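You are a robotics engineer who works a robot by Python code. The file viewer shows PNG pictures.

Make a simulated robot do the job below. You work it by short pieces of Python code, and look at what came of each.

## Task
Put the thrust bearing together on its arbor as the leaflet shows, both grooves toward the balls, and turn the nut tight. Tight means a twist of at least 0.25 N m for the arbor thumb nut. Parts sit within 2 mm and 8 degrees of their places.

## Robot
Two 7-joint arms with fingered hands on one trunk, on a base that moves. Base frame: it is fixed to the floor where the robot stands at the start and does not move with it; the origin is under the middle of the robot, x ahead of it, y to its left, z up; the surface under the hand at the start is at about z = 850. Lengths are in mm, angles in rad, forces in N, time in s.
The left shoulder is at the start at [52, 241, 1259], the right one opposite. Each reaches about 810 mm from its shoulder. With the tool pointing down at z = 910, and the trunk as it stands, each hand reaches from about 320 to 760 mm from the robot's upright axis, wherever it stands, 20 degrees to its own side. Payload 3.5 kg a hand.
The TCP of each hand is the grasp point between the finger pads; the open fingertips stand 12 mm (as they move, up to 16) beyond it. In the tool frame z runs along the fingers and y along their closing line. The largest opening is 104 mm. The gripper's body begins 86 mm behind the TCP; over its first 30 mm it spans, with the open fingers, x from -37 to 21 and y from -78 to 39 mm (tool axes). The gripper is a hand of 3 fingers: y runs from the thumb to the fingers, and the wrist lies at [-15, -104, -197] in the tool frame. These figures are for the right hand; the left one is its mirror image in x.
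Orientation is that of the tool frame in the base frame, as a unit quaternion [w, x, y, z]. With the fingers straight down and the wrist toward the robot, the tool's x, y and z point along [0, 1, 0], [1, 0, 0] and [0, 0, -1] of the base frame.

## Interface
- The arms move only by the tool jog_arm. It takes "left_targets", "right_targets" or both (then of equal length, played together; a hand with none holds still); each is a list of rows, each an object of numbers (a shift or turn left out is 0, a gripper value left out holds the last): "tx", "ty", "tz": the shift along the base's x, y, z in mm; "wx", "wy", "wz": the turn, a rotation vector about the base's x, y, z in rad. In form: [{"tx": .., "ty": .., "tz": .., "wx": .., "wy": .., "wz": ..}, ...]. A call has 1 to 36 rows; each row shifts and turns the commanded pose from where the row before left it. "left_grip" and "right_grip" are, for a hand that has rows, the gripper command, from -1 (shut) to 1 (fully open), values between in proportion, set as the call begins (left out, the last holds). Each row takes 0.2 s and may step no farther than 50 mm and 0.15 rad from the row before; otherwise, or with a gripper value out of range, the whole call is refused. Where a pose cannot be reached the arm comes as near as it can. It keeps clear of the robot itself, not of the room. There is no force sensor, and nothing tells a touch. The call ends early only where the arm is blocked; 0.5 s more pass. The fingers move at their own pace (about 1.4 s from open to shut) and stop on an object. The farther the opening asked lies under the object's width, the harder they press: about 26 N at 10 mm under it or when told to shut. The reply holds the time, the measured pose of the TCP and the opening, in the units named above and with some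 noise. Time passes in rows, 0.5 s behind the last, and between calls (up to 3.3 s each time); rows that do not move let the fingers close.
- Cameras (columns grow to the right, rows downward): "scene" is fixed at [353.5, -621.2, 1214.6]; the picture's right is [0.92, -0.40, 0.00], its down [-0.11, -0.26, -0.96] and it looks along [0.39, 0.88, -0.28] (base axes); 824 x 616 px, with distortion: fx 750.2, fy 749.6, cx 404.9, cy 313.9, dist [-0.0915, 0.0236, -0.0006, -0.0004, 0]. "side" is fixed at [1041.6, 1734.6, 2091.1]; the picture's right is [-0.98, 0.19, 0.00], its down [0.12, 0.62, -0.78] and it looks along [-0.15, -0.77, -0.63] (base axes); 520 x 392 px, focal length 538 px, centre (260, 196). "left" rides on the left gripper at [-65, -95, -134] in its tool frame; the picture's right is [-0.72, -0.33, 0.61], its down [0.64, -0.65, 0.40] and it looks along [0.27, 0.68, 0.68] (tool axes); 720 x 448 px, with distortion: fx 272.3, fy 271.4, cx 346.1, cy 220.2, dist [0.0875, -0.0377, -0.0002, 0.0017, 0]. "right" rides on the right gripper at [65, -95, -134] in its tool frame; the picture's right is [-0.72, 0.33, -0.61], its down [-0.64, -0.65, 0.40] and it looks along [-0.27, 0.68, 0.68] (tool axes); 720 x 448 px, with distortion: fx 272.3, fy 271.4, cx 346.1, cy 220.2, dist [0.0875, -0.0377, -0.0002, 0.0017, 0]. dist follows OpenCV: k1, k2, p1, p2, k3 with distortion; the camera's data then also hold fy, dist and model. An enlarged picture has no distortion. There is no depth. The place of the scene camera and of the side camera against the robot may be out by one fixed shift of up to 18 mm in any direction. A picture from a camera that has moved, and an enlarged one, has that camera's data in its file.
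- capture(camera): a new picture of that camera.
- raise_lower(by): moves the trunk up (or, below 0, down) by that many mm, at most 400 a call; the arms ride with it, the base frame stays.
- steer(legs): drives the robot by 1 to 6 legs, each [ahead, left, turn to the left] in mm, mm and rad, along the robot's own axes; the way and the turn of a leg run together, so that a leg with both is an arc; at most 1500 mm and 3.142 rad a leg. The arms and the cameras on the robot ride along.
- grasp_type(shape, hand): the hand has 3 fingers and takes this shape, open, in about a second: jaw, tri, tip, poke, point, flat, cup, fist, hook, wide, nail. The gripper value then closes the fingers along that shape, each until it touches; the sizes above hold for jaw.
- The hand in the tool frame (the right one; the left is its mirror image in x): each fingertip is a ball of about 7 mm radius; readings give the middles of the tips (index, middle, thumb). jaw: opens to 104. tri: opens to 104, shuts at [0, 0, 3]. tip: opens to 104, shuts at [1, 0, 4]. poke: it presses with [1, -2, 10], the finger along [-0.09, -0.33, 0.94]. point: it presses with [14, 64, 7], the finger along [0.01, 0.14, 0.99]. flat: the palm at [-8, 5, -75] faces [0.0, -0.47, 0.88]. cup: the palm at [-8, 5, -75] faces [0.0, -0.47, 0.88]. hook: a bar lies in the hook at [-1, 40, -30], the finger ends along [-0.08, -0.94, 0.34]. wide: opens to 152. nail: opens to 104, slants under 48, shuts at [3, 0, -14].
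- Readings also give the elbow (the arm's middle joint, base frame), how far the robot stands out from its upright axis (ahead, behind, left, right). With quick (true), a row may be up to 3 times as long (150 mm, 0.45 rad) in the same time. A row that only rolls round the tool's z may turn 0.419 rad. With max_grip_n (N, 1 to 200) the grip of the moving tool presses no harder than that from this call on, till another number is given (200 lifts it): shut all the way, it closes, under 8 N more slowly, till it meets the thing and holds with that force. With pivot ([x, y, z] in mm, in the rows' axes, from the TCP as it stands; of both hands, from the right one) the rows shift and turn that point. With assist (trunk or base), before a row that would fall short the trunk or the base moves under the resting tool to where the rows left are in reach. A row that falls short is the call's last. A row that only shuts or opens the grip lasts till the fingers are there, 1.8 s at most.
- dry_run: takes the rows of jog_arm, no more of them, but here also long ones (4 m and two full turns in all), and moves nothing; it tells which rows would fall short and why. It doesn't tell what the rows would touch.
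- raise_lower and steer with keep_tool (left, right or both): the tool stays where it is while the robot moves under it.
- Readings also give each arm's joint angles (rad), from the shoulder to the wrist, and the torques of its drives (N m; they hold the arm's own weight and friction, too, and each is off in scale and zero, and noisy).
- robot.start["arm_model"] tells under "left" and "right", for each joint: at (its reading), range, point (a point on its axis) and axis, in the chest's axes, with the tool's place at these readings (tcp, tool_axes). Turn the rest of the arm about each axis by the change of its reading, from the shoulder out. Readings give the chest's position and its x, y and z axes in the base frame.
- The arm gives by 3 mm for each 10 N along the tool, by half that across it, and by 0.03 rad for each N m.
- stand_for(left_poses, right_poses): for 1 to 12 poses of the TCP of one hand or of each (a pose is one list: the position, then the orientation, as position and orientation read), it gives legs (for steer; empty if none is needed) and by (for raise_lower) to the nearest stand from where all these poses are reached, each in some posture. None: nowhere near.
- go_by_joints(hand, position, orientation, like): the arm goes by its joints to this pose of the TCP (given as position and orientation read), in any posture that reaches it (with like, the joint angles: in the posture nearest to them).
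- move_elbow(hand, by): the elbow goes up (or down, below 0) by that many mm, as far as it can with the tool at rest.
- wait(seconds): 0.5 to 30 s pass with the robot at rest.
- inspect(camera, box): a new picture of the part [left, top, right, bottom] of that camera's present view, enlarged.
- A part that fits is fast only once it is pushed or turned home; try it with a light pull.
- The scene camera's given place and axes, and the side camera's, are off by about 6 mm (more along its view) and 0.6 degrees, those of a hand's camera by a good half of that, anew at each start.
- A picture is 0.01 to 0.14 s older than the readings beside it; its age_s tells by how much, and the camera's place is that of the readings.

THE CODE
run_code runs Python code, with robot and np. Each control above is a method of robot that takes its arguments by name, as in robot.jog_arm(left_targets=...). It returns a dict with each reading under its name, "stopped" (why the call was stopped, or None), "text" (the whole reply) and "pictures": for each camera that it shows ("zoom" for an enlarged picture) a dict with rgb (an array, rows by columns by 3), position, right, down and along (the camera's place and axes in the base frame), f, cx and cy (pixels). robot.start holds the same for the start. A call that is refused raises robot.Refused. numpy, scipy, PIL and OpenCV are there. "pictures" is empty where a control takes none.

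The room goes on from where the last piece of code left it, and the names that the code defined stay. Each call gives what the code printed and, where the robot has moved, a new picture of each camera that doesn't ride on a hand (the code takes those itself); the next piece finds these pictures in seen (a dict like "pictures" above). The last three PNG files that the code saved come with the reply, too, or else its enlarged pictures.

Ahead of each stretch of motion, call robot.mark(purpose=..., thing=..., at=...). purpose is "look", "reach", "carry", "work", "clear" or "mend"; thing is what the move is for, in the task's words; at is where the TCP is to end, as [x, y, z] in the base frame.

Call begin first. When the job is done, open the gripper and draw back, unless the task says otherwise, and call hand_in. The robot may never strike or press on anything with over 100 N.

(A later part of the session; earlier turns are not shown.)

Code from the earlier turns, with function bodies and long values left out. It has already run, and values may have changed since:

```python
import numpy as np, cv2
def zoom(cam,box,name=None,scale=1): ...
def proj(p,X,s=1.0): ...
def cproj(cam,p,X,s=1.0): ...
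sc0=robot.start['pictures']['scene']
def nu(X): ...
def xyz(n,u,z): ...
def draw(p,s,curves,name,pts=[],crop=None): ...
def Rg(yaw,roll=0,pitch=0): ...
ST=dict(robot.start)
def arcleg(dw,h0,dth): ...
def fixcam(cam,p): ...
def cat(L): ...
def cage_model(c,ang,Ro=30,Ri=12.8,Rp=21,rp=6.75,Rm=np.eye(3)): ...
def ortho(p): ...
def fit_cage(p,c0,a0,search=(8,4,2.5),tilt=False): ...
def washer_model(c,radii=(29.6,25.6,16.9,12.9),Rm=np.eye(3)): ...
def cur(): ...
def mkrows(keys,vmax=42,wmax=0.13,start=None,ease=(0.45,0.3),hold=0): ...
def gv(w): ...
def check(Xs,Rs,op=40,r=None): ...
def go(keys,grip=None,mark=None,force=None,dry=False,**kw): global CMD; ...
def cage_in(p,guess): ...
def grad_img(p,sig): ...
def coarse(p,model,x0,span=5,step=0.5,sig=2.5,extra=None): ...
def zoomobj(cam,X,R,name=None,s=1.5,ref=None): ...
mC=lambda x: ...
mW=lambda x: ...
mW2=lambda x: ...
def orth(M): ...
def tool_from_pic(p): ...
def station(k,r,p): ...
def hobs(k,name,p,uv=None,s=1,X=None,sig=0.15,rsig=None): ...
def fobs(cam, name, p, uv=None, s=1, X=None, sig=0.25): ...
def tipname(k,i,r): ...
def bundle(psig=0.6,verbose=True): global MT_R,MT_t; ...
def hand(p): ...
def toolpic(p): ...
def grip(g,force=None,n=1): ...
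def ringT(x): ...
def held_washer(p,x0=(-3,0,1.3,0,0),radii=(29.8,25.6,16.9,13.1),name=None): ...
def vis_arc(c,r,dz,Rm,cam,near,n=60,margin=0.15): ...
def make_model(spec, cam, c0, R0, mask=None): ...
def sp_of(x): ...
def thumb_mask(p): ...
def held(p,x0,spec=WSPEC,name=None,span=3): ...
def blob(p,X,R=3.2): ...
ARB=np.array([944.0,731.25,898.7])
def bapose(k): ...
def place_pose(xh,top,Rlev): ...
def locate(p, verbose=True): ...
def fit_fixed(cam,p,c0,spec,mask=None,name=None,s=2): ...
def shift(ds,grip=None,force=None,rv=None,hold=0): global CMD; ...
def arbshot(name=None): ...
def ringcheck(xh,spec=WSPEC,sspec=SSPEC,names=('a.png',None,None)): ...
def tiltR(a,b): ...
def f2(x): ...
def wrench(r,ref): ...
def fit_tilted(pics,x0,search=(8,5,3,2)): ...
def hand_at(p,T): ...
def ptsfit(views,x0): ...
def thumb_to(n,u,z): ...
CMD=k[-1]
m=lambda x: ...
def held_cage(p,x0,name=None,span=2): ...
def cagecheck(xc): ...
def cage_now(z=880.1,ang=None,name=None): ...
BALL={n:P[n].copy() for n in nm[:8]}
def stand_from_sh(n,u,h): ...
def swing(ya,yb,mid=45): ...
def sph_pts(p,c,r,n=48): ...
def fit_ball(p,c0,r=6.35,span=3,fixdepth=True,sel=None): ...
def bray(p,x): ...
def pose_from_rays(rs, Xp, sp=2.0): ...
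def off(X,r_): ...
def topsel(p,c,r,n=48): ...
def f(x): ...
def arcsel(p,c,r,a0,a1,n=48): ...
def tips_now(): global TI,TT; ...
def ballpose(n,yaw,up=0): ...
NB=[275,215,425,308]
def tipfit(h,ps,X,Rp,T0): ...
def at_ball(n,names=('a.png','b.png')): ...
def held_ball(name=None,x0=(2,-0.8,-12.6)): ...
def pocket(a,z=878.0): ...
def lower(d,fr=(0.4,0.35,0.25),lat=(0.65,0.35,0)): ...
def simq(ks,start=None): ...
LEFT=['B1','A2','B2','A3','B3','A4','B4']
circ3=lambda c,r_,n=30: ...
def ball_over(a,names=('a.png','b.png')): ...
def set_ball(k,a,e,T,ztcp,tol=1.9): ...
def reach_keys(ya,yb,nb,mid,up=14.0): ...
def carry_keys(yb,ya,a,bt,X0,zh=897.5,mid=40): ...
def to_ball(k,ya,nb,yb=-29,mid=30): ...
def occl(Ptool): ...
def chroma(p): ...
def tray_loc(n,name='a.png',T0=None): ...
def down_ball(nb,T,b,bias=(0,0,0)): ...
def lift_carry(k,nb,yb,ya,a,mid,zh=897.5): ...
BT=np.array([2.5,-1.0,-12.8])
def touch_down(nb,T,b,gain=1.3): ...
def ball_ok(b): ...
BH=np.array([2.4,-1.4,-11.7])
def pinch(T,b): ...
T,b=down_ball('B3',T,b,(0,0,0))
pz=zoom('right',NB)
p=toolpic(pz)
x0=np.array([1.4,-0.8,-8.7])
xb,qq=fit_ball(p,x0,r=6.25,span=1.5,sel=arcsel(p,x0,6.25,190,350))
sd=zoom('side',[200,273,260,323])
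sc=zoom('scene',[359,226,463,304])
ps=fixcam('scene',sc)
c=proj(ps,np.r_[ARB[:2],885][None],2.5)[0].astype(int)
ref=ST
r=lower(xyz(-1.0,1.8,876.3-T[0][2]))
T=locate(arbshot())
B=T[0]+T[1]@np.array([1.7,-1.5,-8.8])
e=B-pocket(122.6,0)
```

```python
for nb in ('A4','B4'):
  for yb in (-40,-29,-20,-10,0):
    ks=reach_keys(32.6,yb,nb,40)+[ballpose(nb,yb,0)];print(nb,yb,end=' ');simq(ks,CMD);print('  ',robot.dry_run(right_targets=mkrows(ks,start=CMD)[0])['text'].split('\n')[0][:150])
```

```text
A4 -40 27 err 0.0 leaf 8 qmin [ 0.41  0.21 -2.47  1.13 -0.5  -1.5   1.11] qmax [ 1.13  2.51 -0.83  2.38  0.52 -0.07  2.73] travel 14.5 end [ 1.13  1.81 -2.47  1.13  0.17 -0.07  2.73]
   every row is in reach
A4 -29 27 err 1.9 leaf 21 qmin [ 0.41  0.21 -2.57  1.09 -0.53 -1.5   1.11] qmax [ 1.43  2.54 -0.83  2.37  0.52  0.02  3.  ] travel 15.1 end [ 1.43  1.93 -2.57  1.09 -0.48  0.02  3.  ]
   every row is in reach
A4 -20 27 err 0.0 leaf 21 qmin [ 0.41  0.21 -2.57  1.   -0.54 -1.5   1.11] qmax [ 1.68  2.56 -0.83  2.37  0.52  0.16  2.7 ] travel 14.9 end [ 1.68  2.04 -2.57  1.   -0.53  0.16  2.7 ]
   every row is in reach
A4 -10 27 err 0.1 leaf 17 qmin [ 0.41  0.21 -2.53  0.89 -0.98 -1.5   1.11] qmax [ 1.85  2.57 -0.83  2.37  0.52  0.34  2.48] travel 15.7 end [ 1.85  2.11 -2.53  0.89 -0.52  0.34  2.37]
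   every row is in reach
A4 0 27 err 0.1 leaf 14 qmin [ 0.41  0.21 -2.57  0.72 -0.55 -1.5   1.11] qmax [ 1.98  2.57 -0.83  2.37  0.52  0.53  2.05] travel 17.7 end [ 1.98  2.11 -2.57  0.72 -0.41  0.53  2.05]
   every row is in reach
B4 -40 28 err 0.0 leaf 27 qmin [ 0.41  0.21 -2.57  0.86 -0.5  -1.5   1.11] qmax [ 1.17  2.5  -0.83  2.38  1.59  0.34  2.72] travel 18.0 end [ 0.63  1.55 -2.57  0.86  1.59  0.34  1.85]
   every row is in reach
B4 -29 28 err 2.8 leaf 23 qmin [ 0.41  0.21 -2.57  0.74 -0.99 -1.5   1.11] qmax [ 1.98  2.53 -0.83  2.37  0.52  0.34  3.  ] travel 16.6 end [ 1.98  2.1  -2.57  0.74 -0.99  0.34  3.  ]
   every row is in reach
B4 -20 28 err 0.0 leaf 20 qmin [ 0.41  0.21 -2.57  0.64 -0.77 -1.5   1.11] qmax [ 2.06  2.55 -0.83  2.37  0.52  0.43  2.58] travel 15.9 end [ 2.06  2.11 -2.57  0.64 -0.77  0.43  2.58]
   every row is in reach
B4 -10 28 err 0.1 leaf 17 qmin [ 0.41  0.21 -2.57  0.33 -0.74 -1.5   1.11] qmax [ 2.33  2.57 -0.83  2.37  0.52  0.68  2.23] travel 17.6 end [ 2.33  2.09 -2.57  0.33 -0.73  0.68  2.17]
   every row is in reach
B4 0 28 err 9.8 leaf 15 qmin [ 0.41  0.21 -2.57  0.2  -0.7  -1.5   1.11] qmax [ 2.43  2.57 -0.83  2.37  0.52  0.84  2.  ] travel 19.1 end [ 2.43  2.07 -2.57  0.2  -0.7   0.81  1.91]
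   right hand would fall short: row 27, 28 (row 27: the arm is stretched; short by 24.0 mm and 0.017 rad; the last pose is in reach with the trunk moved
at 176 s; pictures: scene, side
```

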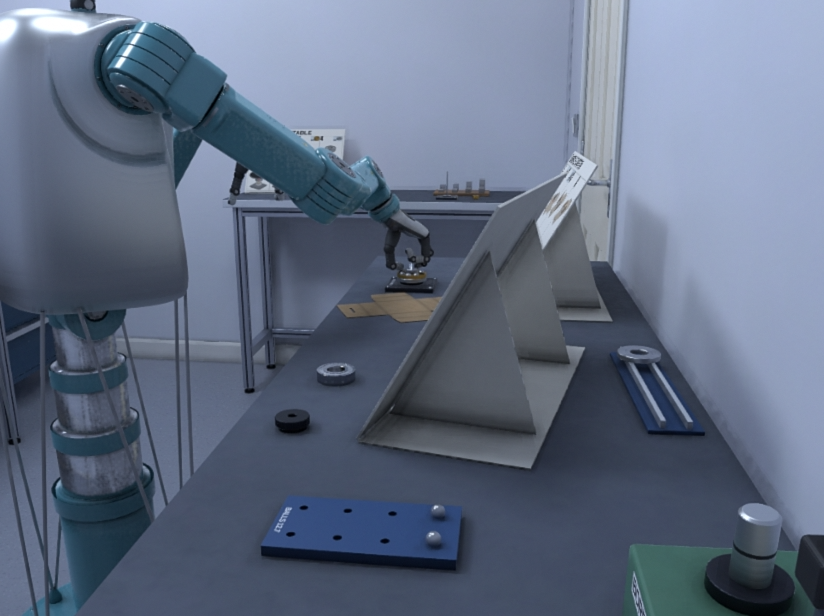

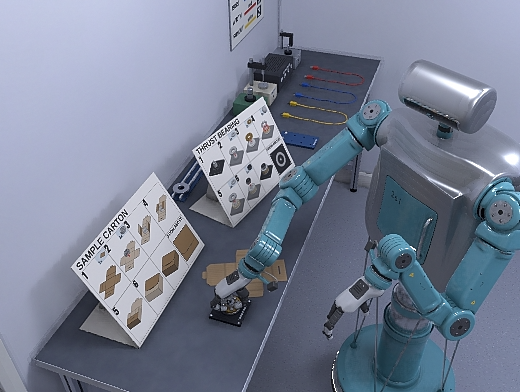

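```python
def reach_keys(ya,yb,nb,mid,up=14.0):
    X0,R0=CMD;h=nu(X0);Xb,Rb=ballpose(nb,yb,up);b=nu(Xb)
    pts=[(h[0],h[1],902),(h[0]+3,h[1]-40,926),(462,850,930),(455,640,925),(410,380,925),(440,275,918),(b[0]-40,b[1]+10,902),(b[0],b[1],b[2]+14)]
    ys=[ya,0.93*ya+0.07*mid,0.4*ya+0.6*mid,mid,0.5*mid+0.5*yb,0.25*mid+0.75*yb,0.05*mid+0.95*yb,yb]
    return [(xyz(*p),Rg(y)) for p,y in zip(pts,ys)]+[(Xb,Rb)]
def carry_keys(yb,ya,a,bt,X0,zh=897.5,mid=40):
    Rt=Rg(ya);Xh=pocket(a,zh)-Rt@bt;h=nu(Xh);b=nu(X0)
    pts=[(b[0]-40,b[1]+10,895),(440,275,918),(410,380,925),(455,640,925),(462,850,930),(h[0]+3,h[1]-45,926),(h[0],h[1]-2,h[2]+20)]
    ys=[0.05*mid+0.95*yb,0.25*mid+0.75*yb,0.5*mid+0.5*yb,mid,0.4*ya+0.6*mid,0.93*ya+0.07*mid,ya]
    return [(xyz(*p),Rg(y)) for p,y in zip(pts,ys)]+[(Xh,Rt)]
ks=reach_keys(32.6,-10,'A4',32.6)+[ballpose('A4',-10,0)];simq(ks,CMD)
T,b=to_ball(7,32.6,'A4',yb=-10,mid=32.6)
```

```text
27 err 1.6 leaf 31 qmin [ 0.39  0.21 -2.57  0.89 -1.38 -1.52  1.12] qmax [ 1.82  2.57 -0.82  2.4   0.5   0.32  3.  ] travel 18.2 end [ 1.82  2.08 -2.57  0.89 -0.38  0.32  2.28]
leaf 33 j4 end 0.94 every row is in reach
t 182.7 tcp [569.78 212.89 869.  ] ypr [-9.8   0.32  0.47] w 20.2 elbow [ 235.  372. 1101.] q [-0.65  0.74  1.35  0.93  1.14 -0.92 -0.44]
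   stand [-65.59 730.54  50.07] chest z 1259.9 tilt 0.088 leaf 58 27 wall 251 tips [[1.8, 17.1, -13.9], [-8.7, -2.8, -46.6], [2.6, -17.3, -15.0]]
cage [943.95 730.96] 31.65968084889371 (0.36, 0.86)
  A4 (0.2, 1.0)
res [0.01] corr [ 0.64 -0.38  0.41] tcp [569.84 213.53 870.05] ball in tool [ 2.38 -2.21  4.82]
at 183 s; pictures: scene, side, c.png, a.png
```

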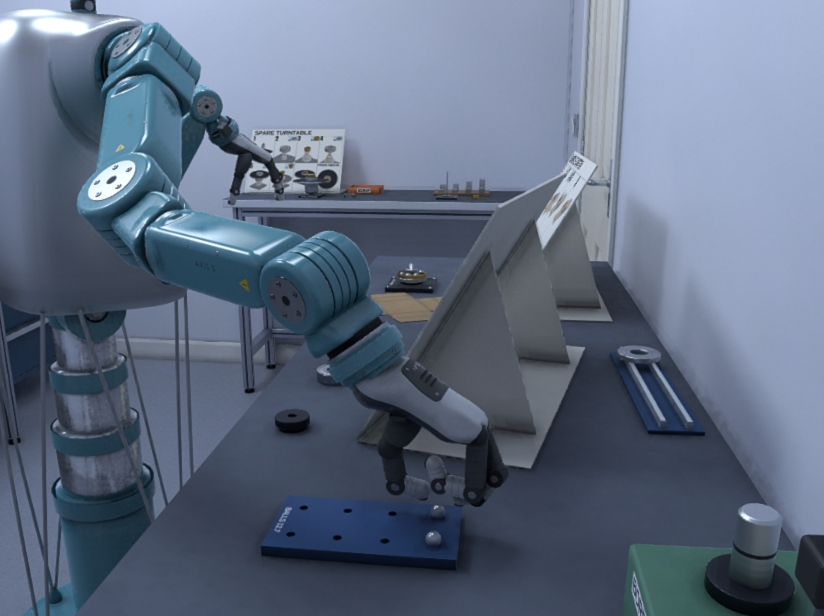

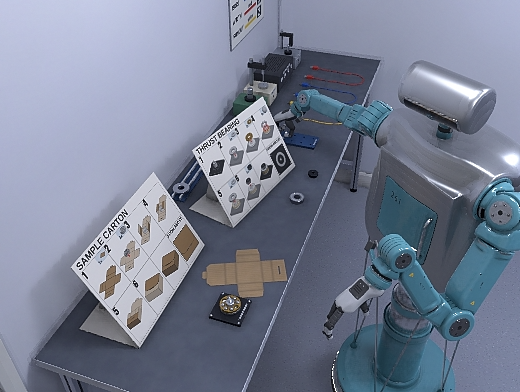

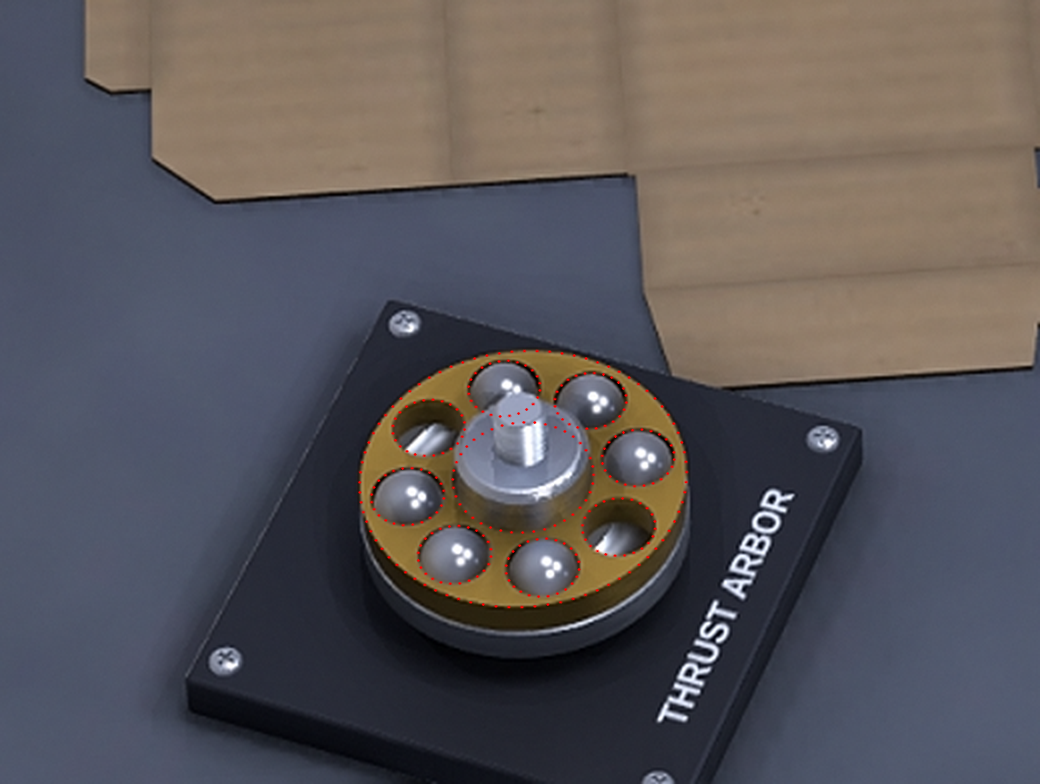

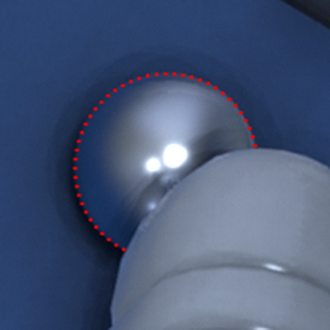

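```python
CXY=np.array([943.95,730.96]);CA=31.66
T,b=down_ball('A4',T,b,(0,0,0))
uv=cproj('scene',sc0,BALL['A4'])[0];zoom('scene',[int(v) for v in (uv[0]-69,uv[1]-62,uv[0]+69,uv[1]+41)],'b.png',1.3);print(ST['right_joint torques'])
```

```text
d [ -1.13   0.85 -17.51]
t 183.7 tcp [568.52 213.65 852.8 ] ypr [-9.8   0.26  0.38] w 20.4 elbow [ 239.  377. 1101.] q [-0.62  0.74  1.33  0.87  1.15 -0.88 -0.49]
   stand [-65.59 730.54  50.07] chest z 1260.0 tilt 0.088 leaf 56 27 wall 253 tips [[2.9, 16.7, -14.6], [-8.7, -2.8, -46.6], [2.6, -17.3, -15.0]]
dtau [ 1.24 -0.03 -1.65 -0.82  0.1  -0.55 -0.1 ]
  A4 (0.18, 1.0)
res [0.01] corr [ 0.38 -0.37  0.41] tcp [568.66 212.94 853.38] ball in tool [  3.19  -1.29 -11.86]
[-3.29, 8.74, 3.6, 2.54, 0.32, 0.26, -0.04]
at 184 s; pictures: scene, side, a.png, b.png
```

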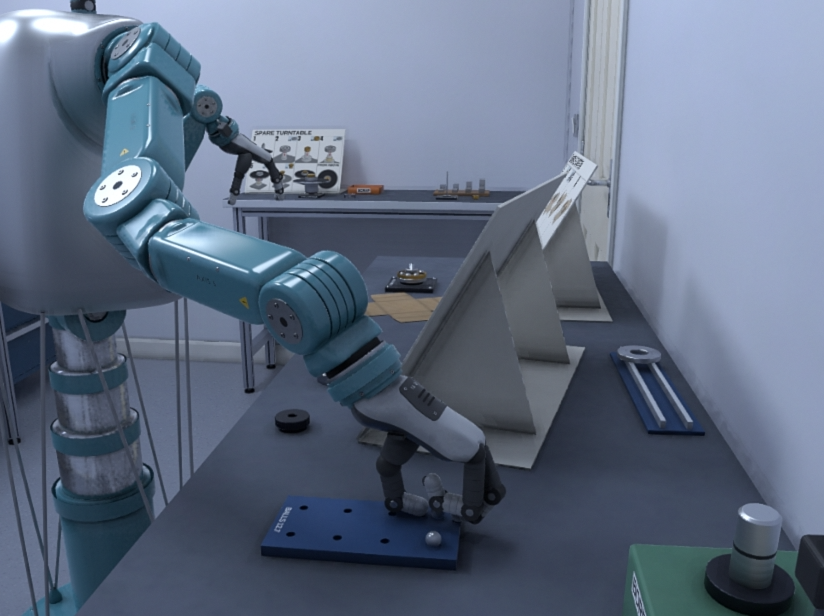

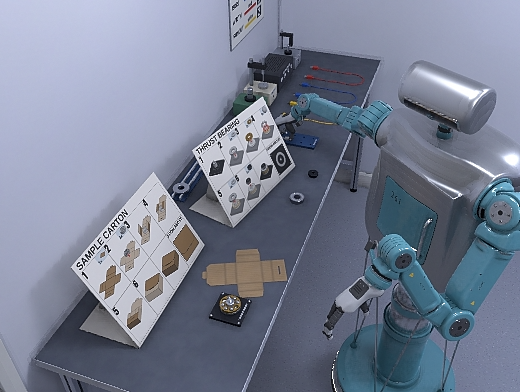

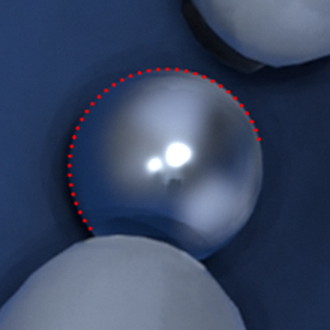

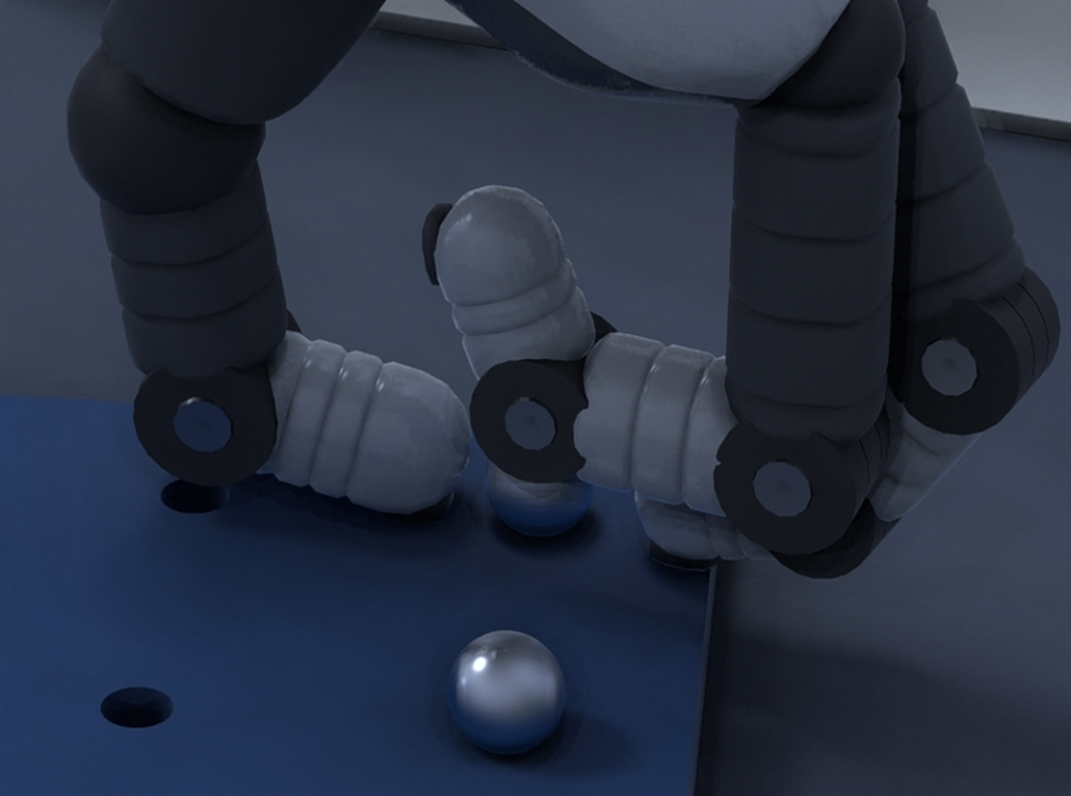

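```python
X0=CMD[0]+[0,0,14];ks=[(X0,CMD[1])]+carry_keys(-10,76.7,-13.3,BH,X0,mid=45);simq(ks,CMD);tx=robot.dry_run(right_targets=mkrows(ks,start=CMD)[0])['text'].split('\n')[0];print(tx)
rows,Xs,Rs=mkrows(ks,start=CMD);check(Xs,Rs)
```

```text
25 err 0.0 leaf 33 qmin [-0.89  0.1  -0.32  0.87  0.49 -1.49 -0.49] qmax [ 0.8   0.73  1.49  2.33  1.28 -0.87  0.07] travel 11.0 end [ 0.79  0.16 -0.32  1.16  0.49 -1.17 -0.25]
every row is in reach
model: ik err 0.0 leaf [(55, 27), (60, 27), (86, 27), (104, 22), (88, 24), (59, 24), (33, 24), (38, 24), (50, 24), (56, 24), (58, 24), (59, 24), (60, 24), (66, 24), (74, 24), (84, 24), (94, 24), (115, 24), (146, 24), (147, 24), (148, 24), (150, 24), (152, 24), (152, 24), (145, 24), (138, 24)] wall 254 end q [ 0.79  0.16 -0.32  1.16  0.49 -1.17 -0.25] elbow [ 318.  758. 1048.]
at 184 s; pictures: scene, side
```

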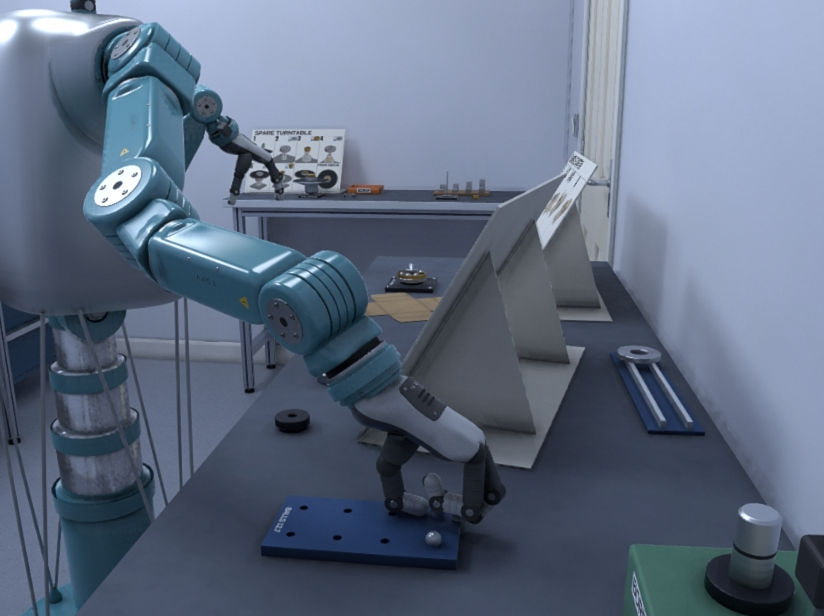

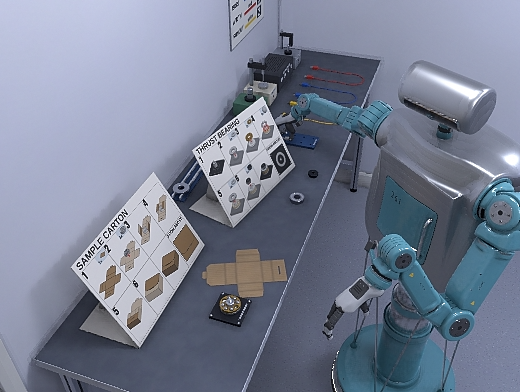

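```python
r=grip(-1,4)
if r['right_grip_width']>10.8: grip(-1,4,n=2)
print('pinched',held_ball(None,x0=(3,-1.3,-12.6)))
if lift_carry(7,'A4',-10,76.7,-13.3,45): e,T,xb=ball_over(-13.3);zoom('side',[200,273,260,323],'c.png',1.6)
```

```text
t 184.4 tcp [569.08 213.87 853.6 ] ypr [-10.21   0.13   0.19] w 13.5 elbow [ 239.  378. 1098.] q [-0.62  0.73  1.33  0.88  1.14 -0.88 -0.48]
   stand [-65.59 730.54  50.07] chest z 1259.9 tilt 0.088 leaf 55 27 wall 252 tips [[2.6, 11.0, -13.6], [-8.7, -2.8, -46.6], [3.0, -15.9, -15.2]]
t 185.4 tcp [568.72 213.89 853.4 ] ypr [-10.21   0.13   0.19] w 9.1 elbow [ 239.  378. 1098.] q [-0.62  0.73  1.33  0.88  1.14 -0.88 -0.47]
   stand [-65.59 730.54  50.07] chest z 1259.9 tilt 0.088 leaf 55 27 wall 252 tips [[3.8, 8.3, -14.8], [-9.1, -3.6, -53.0], [3.2, -14.3, -15.2]]
pinched (array([  3.34,  -2.5 , -12.74]), (0.34, 0.75))
t 186.3 tcp [568.16 213.08 864.4 ] ypr [-10.31   0.2    0.28] w 6.8 elbow [ 234.  374. 1099.] q [-0.65  0.73  1.34  0.93  1.13 -0.91 -0.43]
   stand [-65.59 730.54  50.07] chest z 1259.9 tilt 0.088 leaf 57 27 wall 253 tips [[4.1, 10.0, -13.2], [-9.8, -3.3, -54.7], [3.2, -14.3, -15.2]]
held [  3.72  -2.6  -12.08] (0.44, 0.88)
NOT HELD?
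at 186 s; pictures: scene, side, a.png
```

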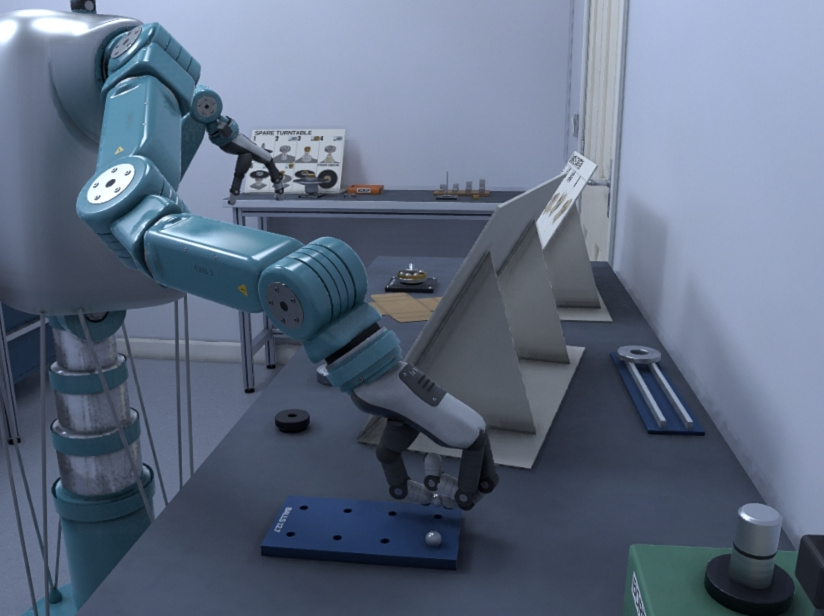

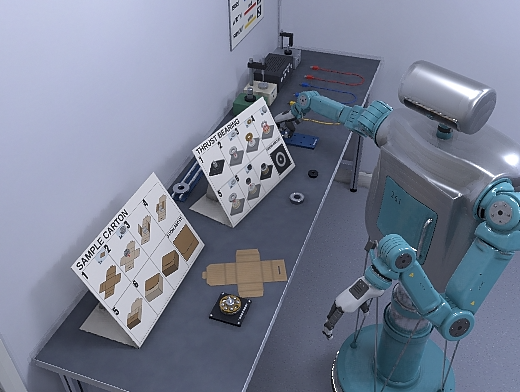

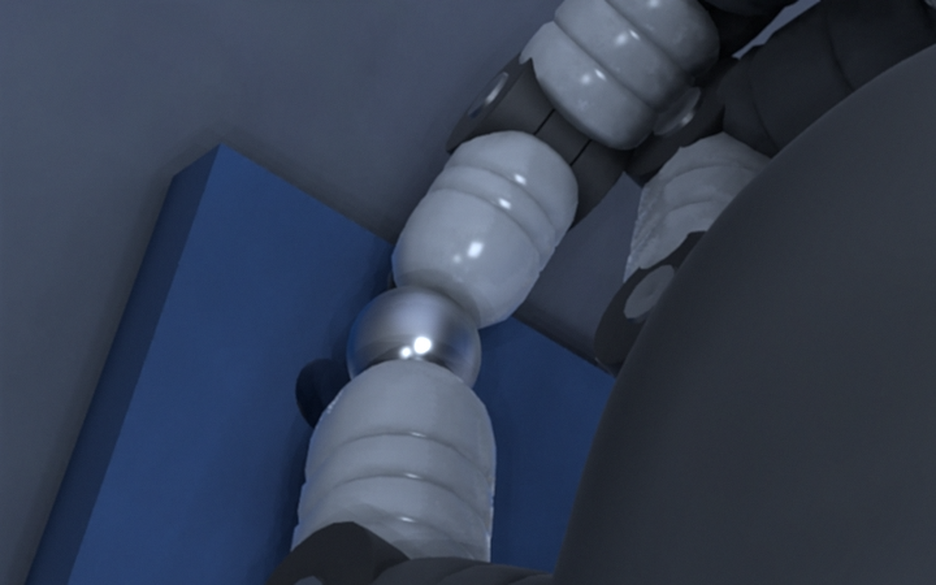

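```python
uv=cproj('scene',sc0,BALL['A4']+[0,0,12])[0];zoom('scene',[int(v) for v in (uv[0]-69,uv[1]-55,uv[0]+69,uv[1]+48)],'b.png',1.3);
```

```text
at 186 s; pictures: b.png
```

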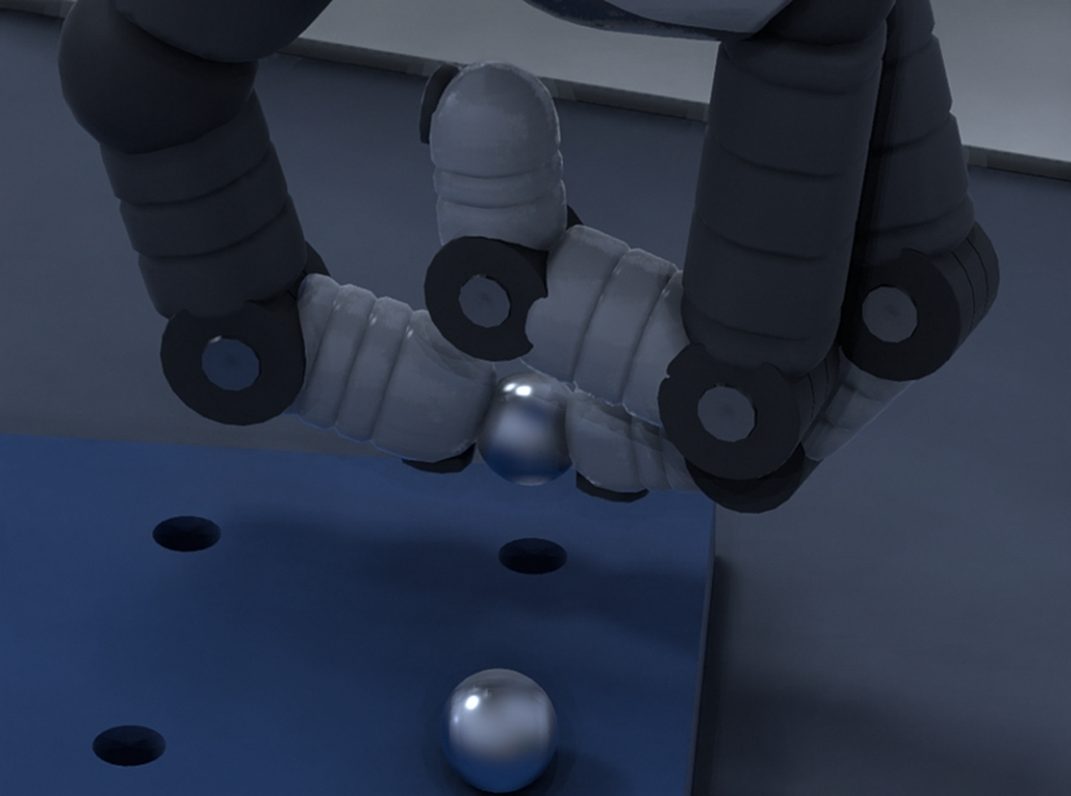

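```python
LEFT.remove('A4');BH=np.array([3.6,-2.3,-11.7])
go(carry_keys(-10,76.7,-13.3,BH,CMD[0],897.5,45),start=CMD)
e,T,xb=ball_over(-13.3)
def sideball(B,name='c.png'):
    sd=zoom('side',[200,273,260,323]);ps=fixcam('side',sd);draw(ps,2,[proj(ps,sph_pts(ps,B,6.3)[0],2)],name)
sideball(T[0]+T[1]@xb)
```

```text
t 191.8 tcp [ 463.32 1107.51  888.3 ] ypr [76.46  0.32  0.16] w 5.6 elbow [ 335.  751. 1060.] q [ 0.83  0.22 -0.44  1.14  0.56 -1.14 -0.18]
   stand [-65.59 730.54  50.07] chest z 1260.1 tilt 0.088 leaf 136 24 wall 378 tips [[3.3, 8.8, -12.6], [-9.3, -3.9, -54.5], [3.2, -14.1, -13.8]]
screws 4 corr [ 1.38 -0.43 -0.64] [-0.02  0.   -0.03] res 1.46
in tool [  3.49  -3.95 -10.99] (0.42, 0.71) ball-pocket n,u,z [  2.89  -3.42 898.71] in tool axes [-3.61 -2.64] tcp z 887.7
at 192 s; pictures: scene, side, a.png, b.png, c.png
```

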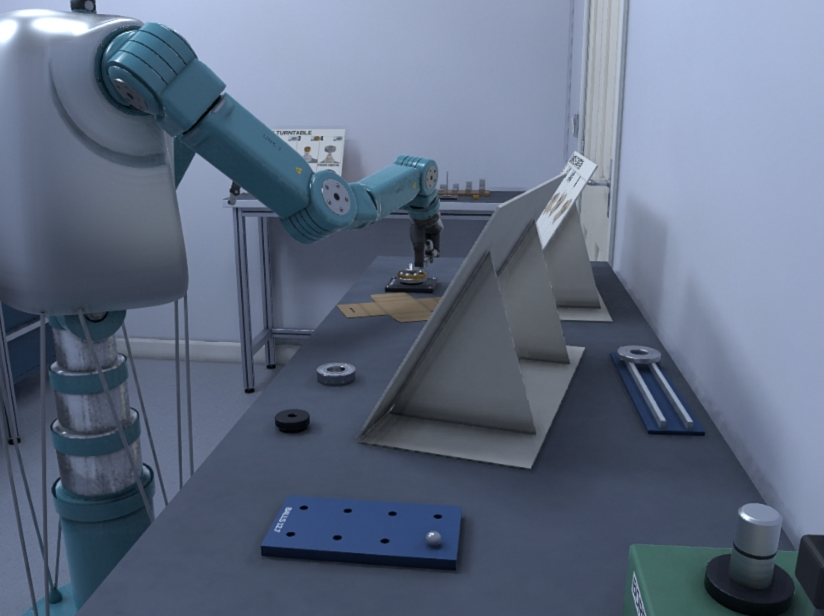

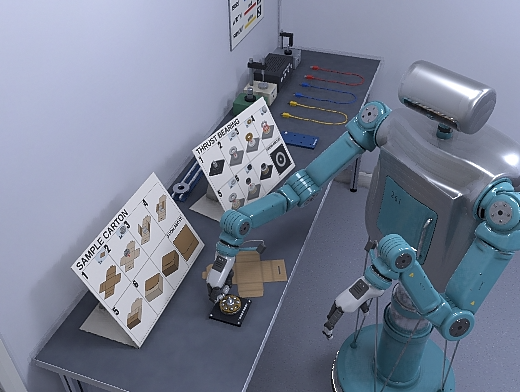

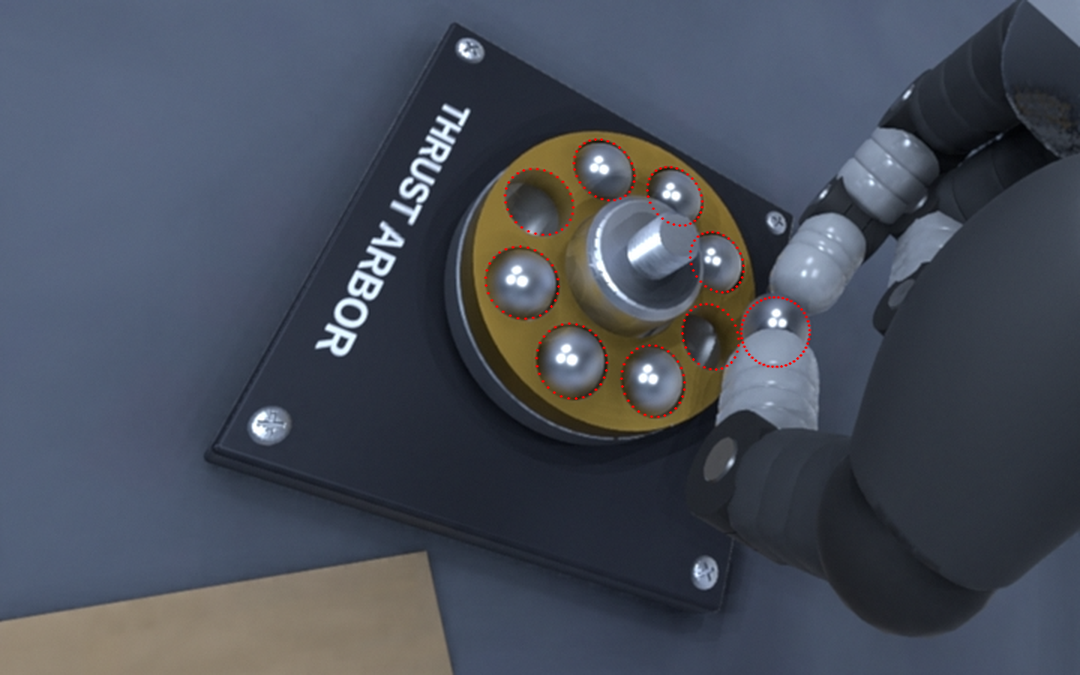

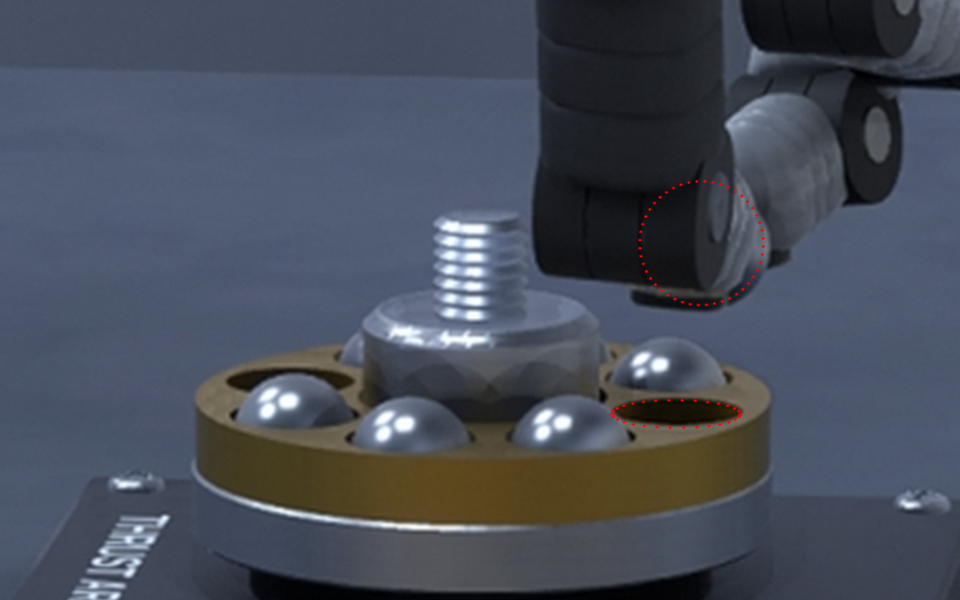

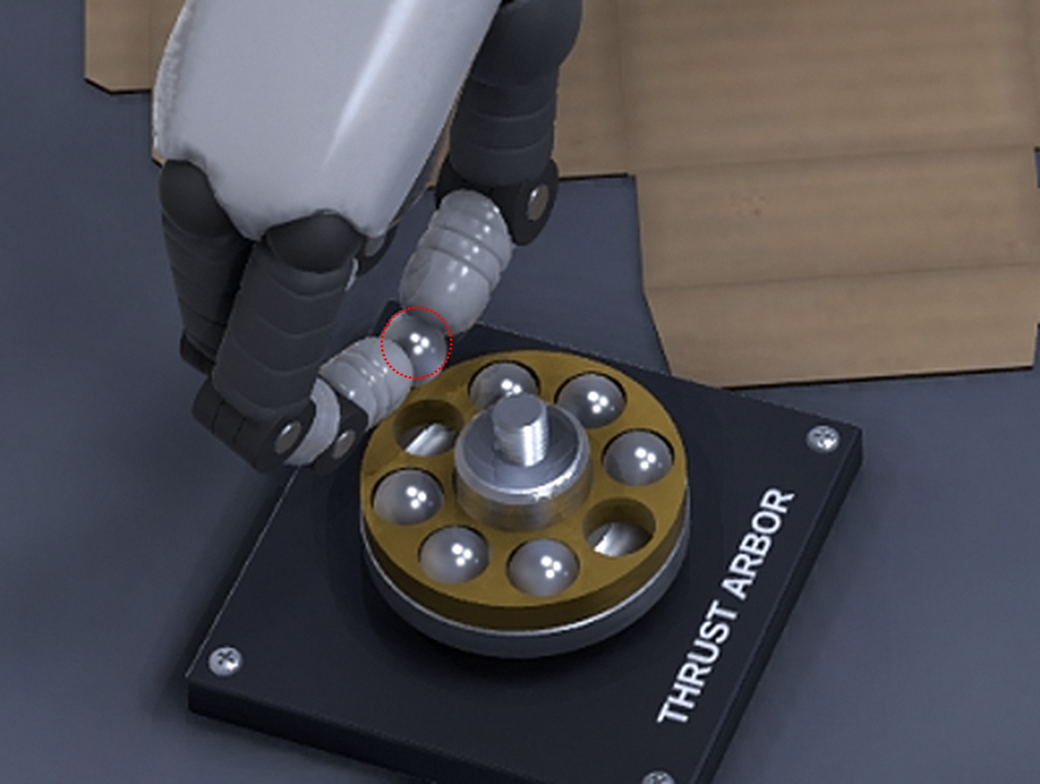

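```python
BH=np.array([3.3,-3.4,-10.6])
e=xyz(3.1,-3.0,0)
e,T=set_ball(7,-13.3,e,T,876.3,tol=2.2)
```

```text
t 192.9 tcp [ 461.58 1109.27  875.3 ] ypr [76.46  0.32  0.16] w 4.4 elbow [ 331.  752. 1057.] q [ 0.83  0.2  -0.45  1.1   0.56 -1.1  -0.18]
   stand [-65.59 730.54  50.07] chest z 1260.1 tilt 0.088 leaf 135 24 wall 381 tips [[3.9, 5.6, -13.3], [-9.3, -3.9, -54.5], [2.4, -13.8, -13.8]]
dtau [-0.21 -0.06 -0.77 -0.07  0.2  -0.31  0.  ]
screws 3 corr [ 0.12 -0.21 -1.13] [-0.    0.01 -0.05] res 0.87
in tool [  4.24  -3.12 -11.92] (0.51, 0.79) ball-pocket n,u,z [ -0.77   1.2  887.26] in tool axes [1.03 0.98] tcp z 875.3
t 194.8 tcp [ 461.41 1109.17  875.3 ] ypr [76.46  0.32  0.16] w 20.0 elbow [ 331.  752. 1057.] q [ 0.83  0.2  -0.45  1.11  0.56 -1.1  -0.18]
   stand [-65.59 730.54  50.07] chest z 1260.1 tilt 0.088 leaf 135 24 wall 381 tips [[1.3, 17.3, -14.1], [-9.0, -4.3, -47.7], [2.1, -17.4, -14.9]]
at 195 s; pictures: scene, side, a.png, b.png, c.png
```

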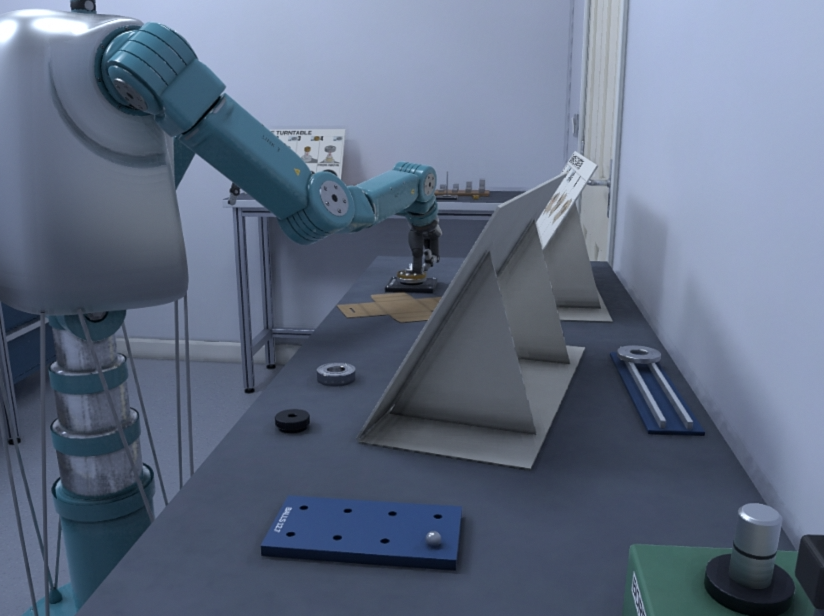

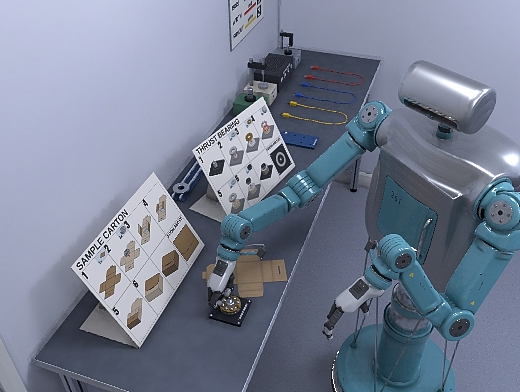

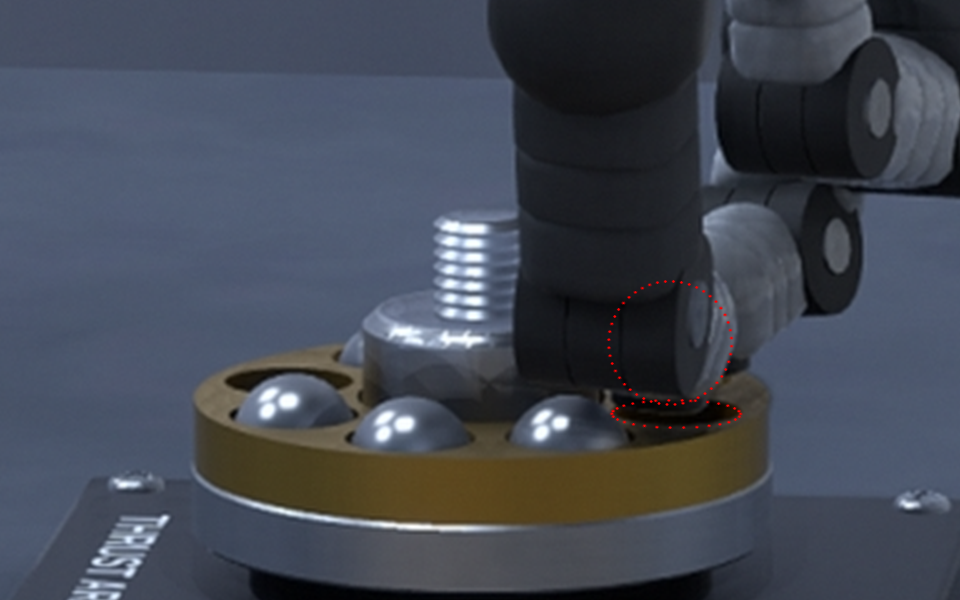

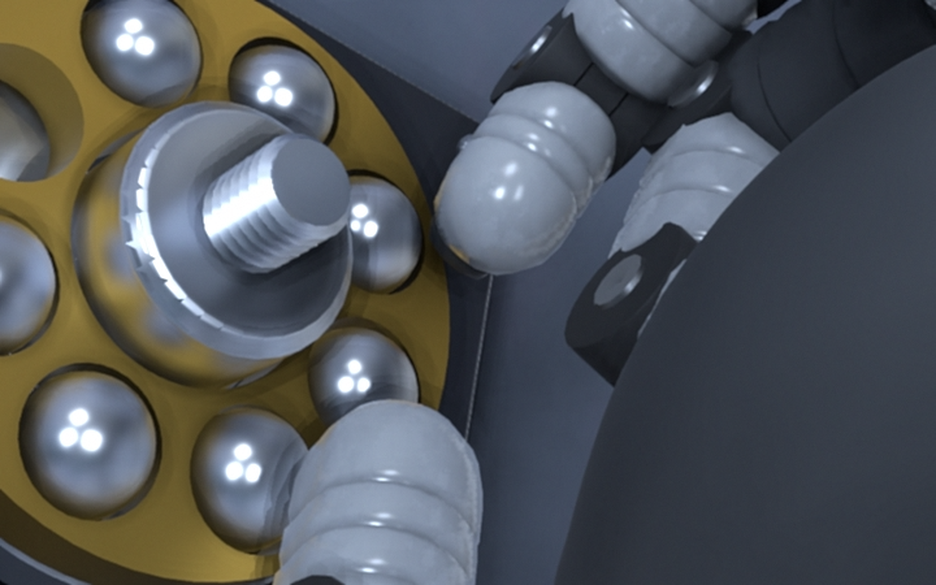

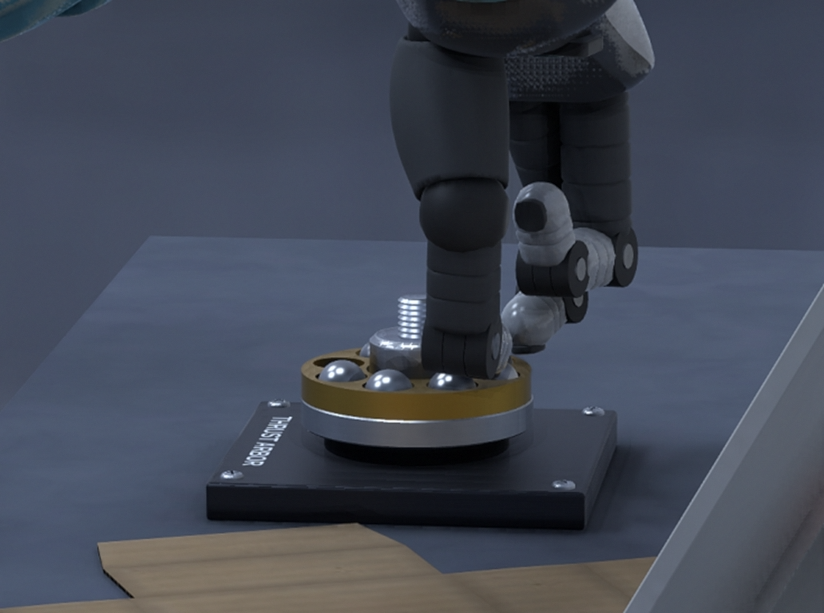

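```python
BH=np.array([2.6,-1.8,-11.5])
ks=reach_keys(76.7,-22,'B4',45)+[ballpose('B4',-22,0)];simq(ks,CMD);print(robot.dry_run(right_targets=mkrows(ks,start=CMD)[0])['text'].split('\n')[0])
T,b=to_ball(8,76.7,'B4',yb=-22,mid=45)
```

```text
26 err 0.0 leaf 36 qmin [-0.89  0.09 -0.45  0.66  0.56 -1.42 -0.38] qmax [ 0.83  0.83  1.48  2.33  1.19 -0.8   0.16] travel 11.5 end [-0.6   0.83  1.35  0.66  1.08 -0.8  -0.38]
every row is in reach
leaf 33 j4 end 0.73 every row is in reach
t 200.6 tcp [568.66 167.07 868.7 ] ypr [-22.15   0.4    0.11] w 19.9 elbow [ 260.  375. 1113.] q [-0.63  0.82  1.39  0.71  1.05 -0.84 -0.34]
   stand [-65.59 730.54  50.07] chest z 1260.4 tilt 0.088 leaf 76 27 wall 256 tips [[1.3, 17.3, -14.1], [-9.4, -3.7, -47.0], [2.1, -17.4, -14.9]]
cage [943.78 731.43] 32.431957926050906 (0.4, 0.88)
  A4 (0.17, 1.0)  A3 (0.17, 1.0)  B4 (0.2, 1.0)
res [0.11, 0.12, 0.18] corr [ 0.59 -0.56 -0.01] tcp [569.5 166.9 868. ] ball in tool [ 4.62 -3.18  2.76]
at 201 s; pictures: scene, side, c.png, a.png
```

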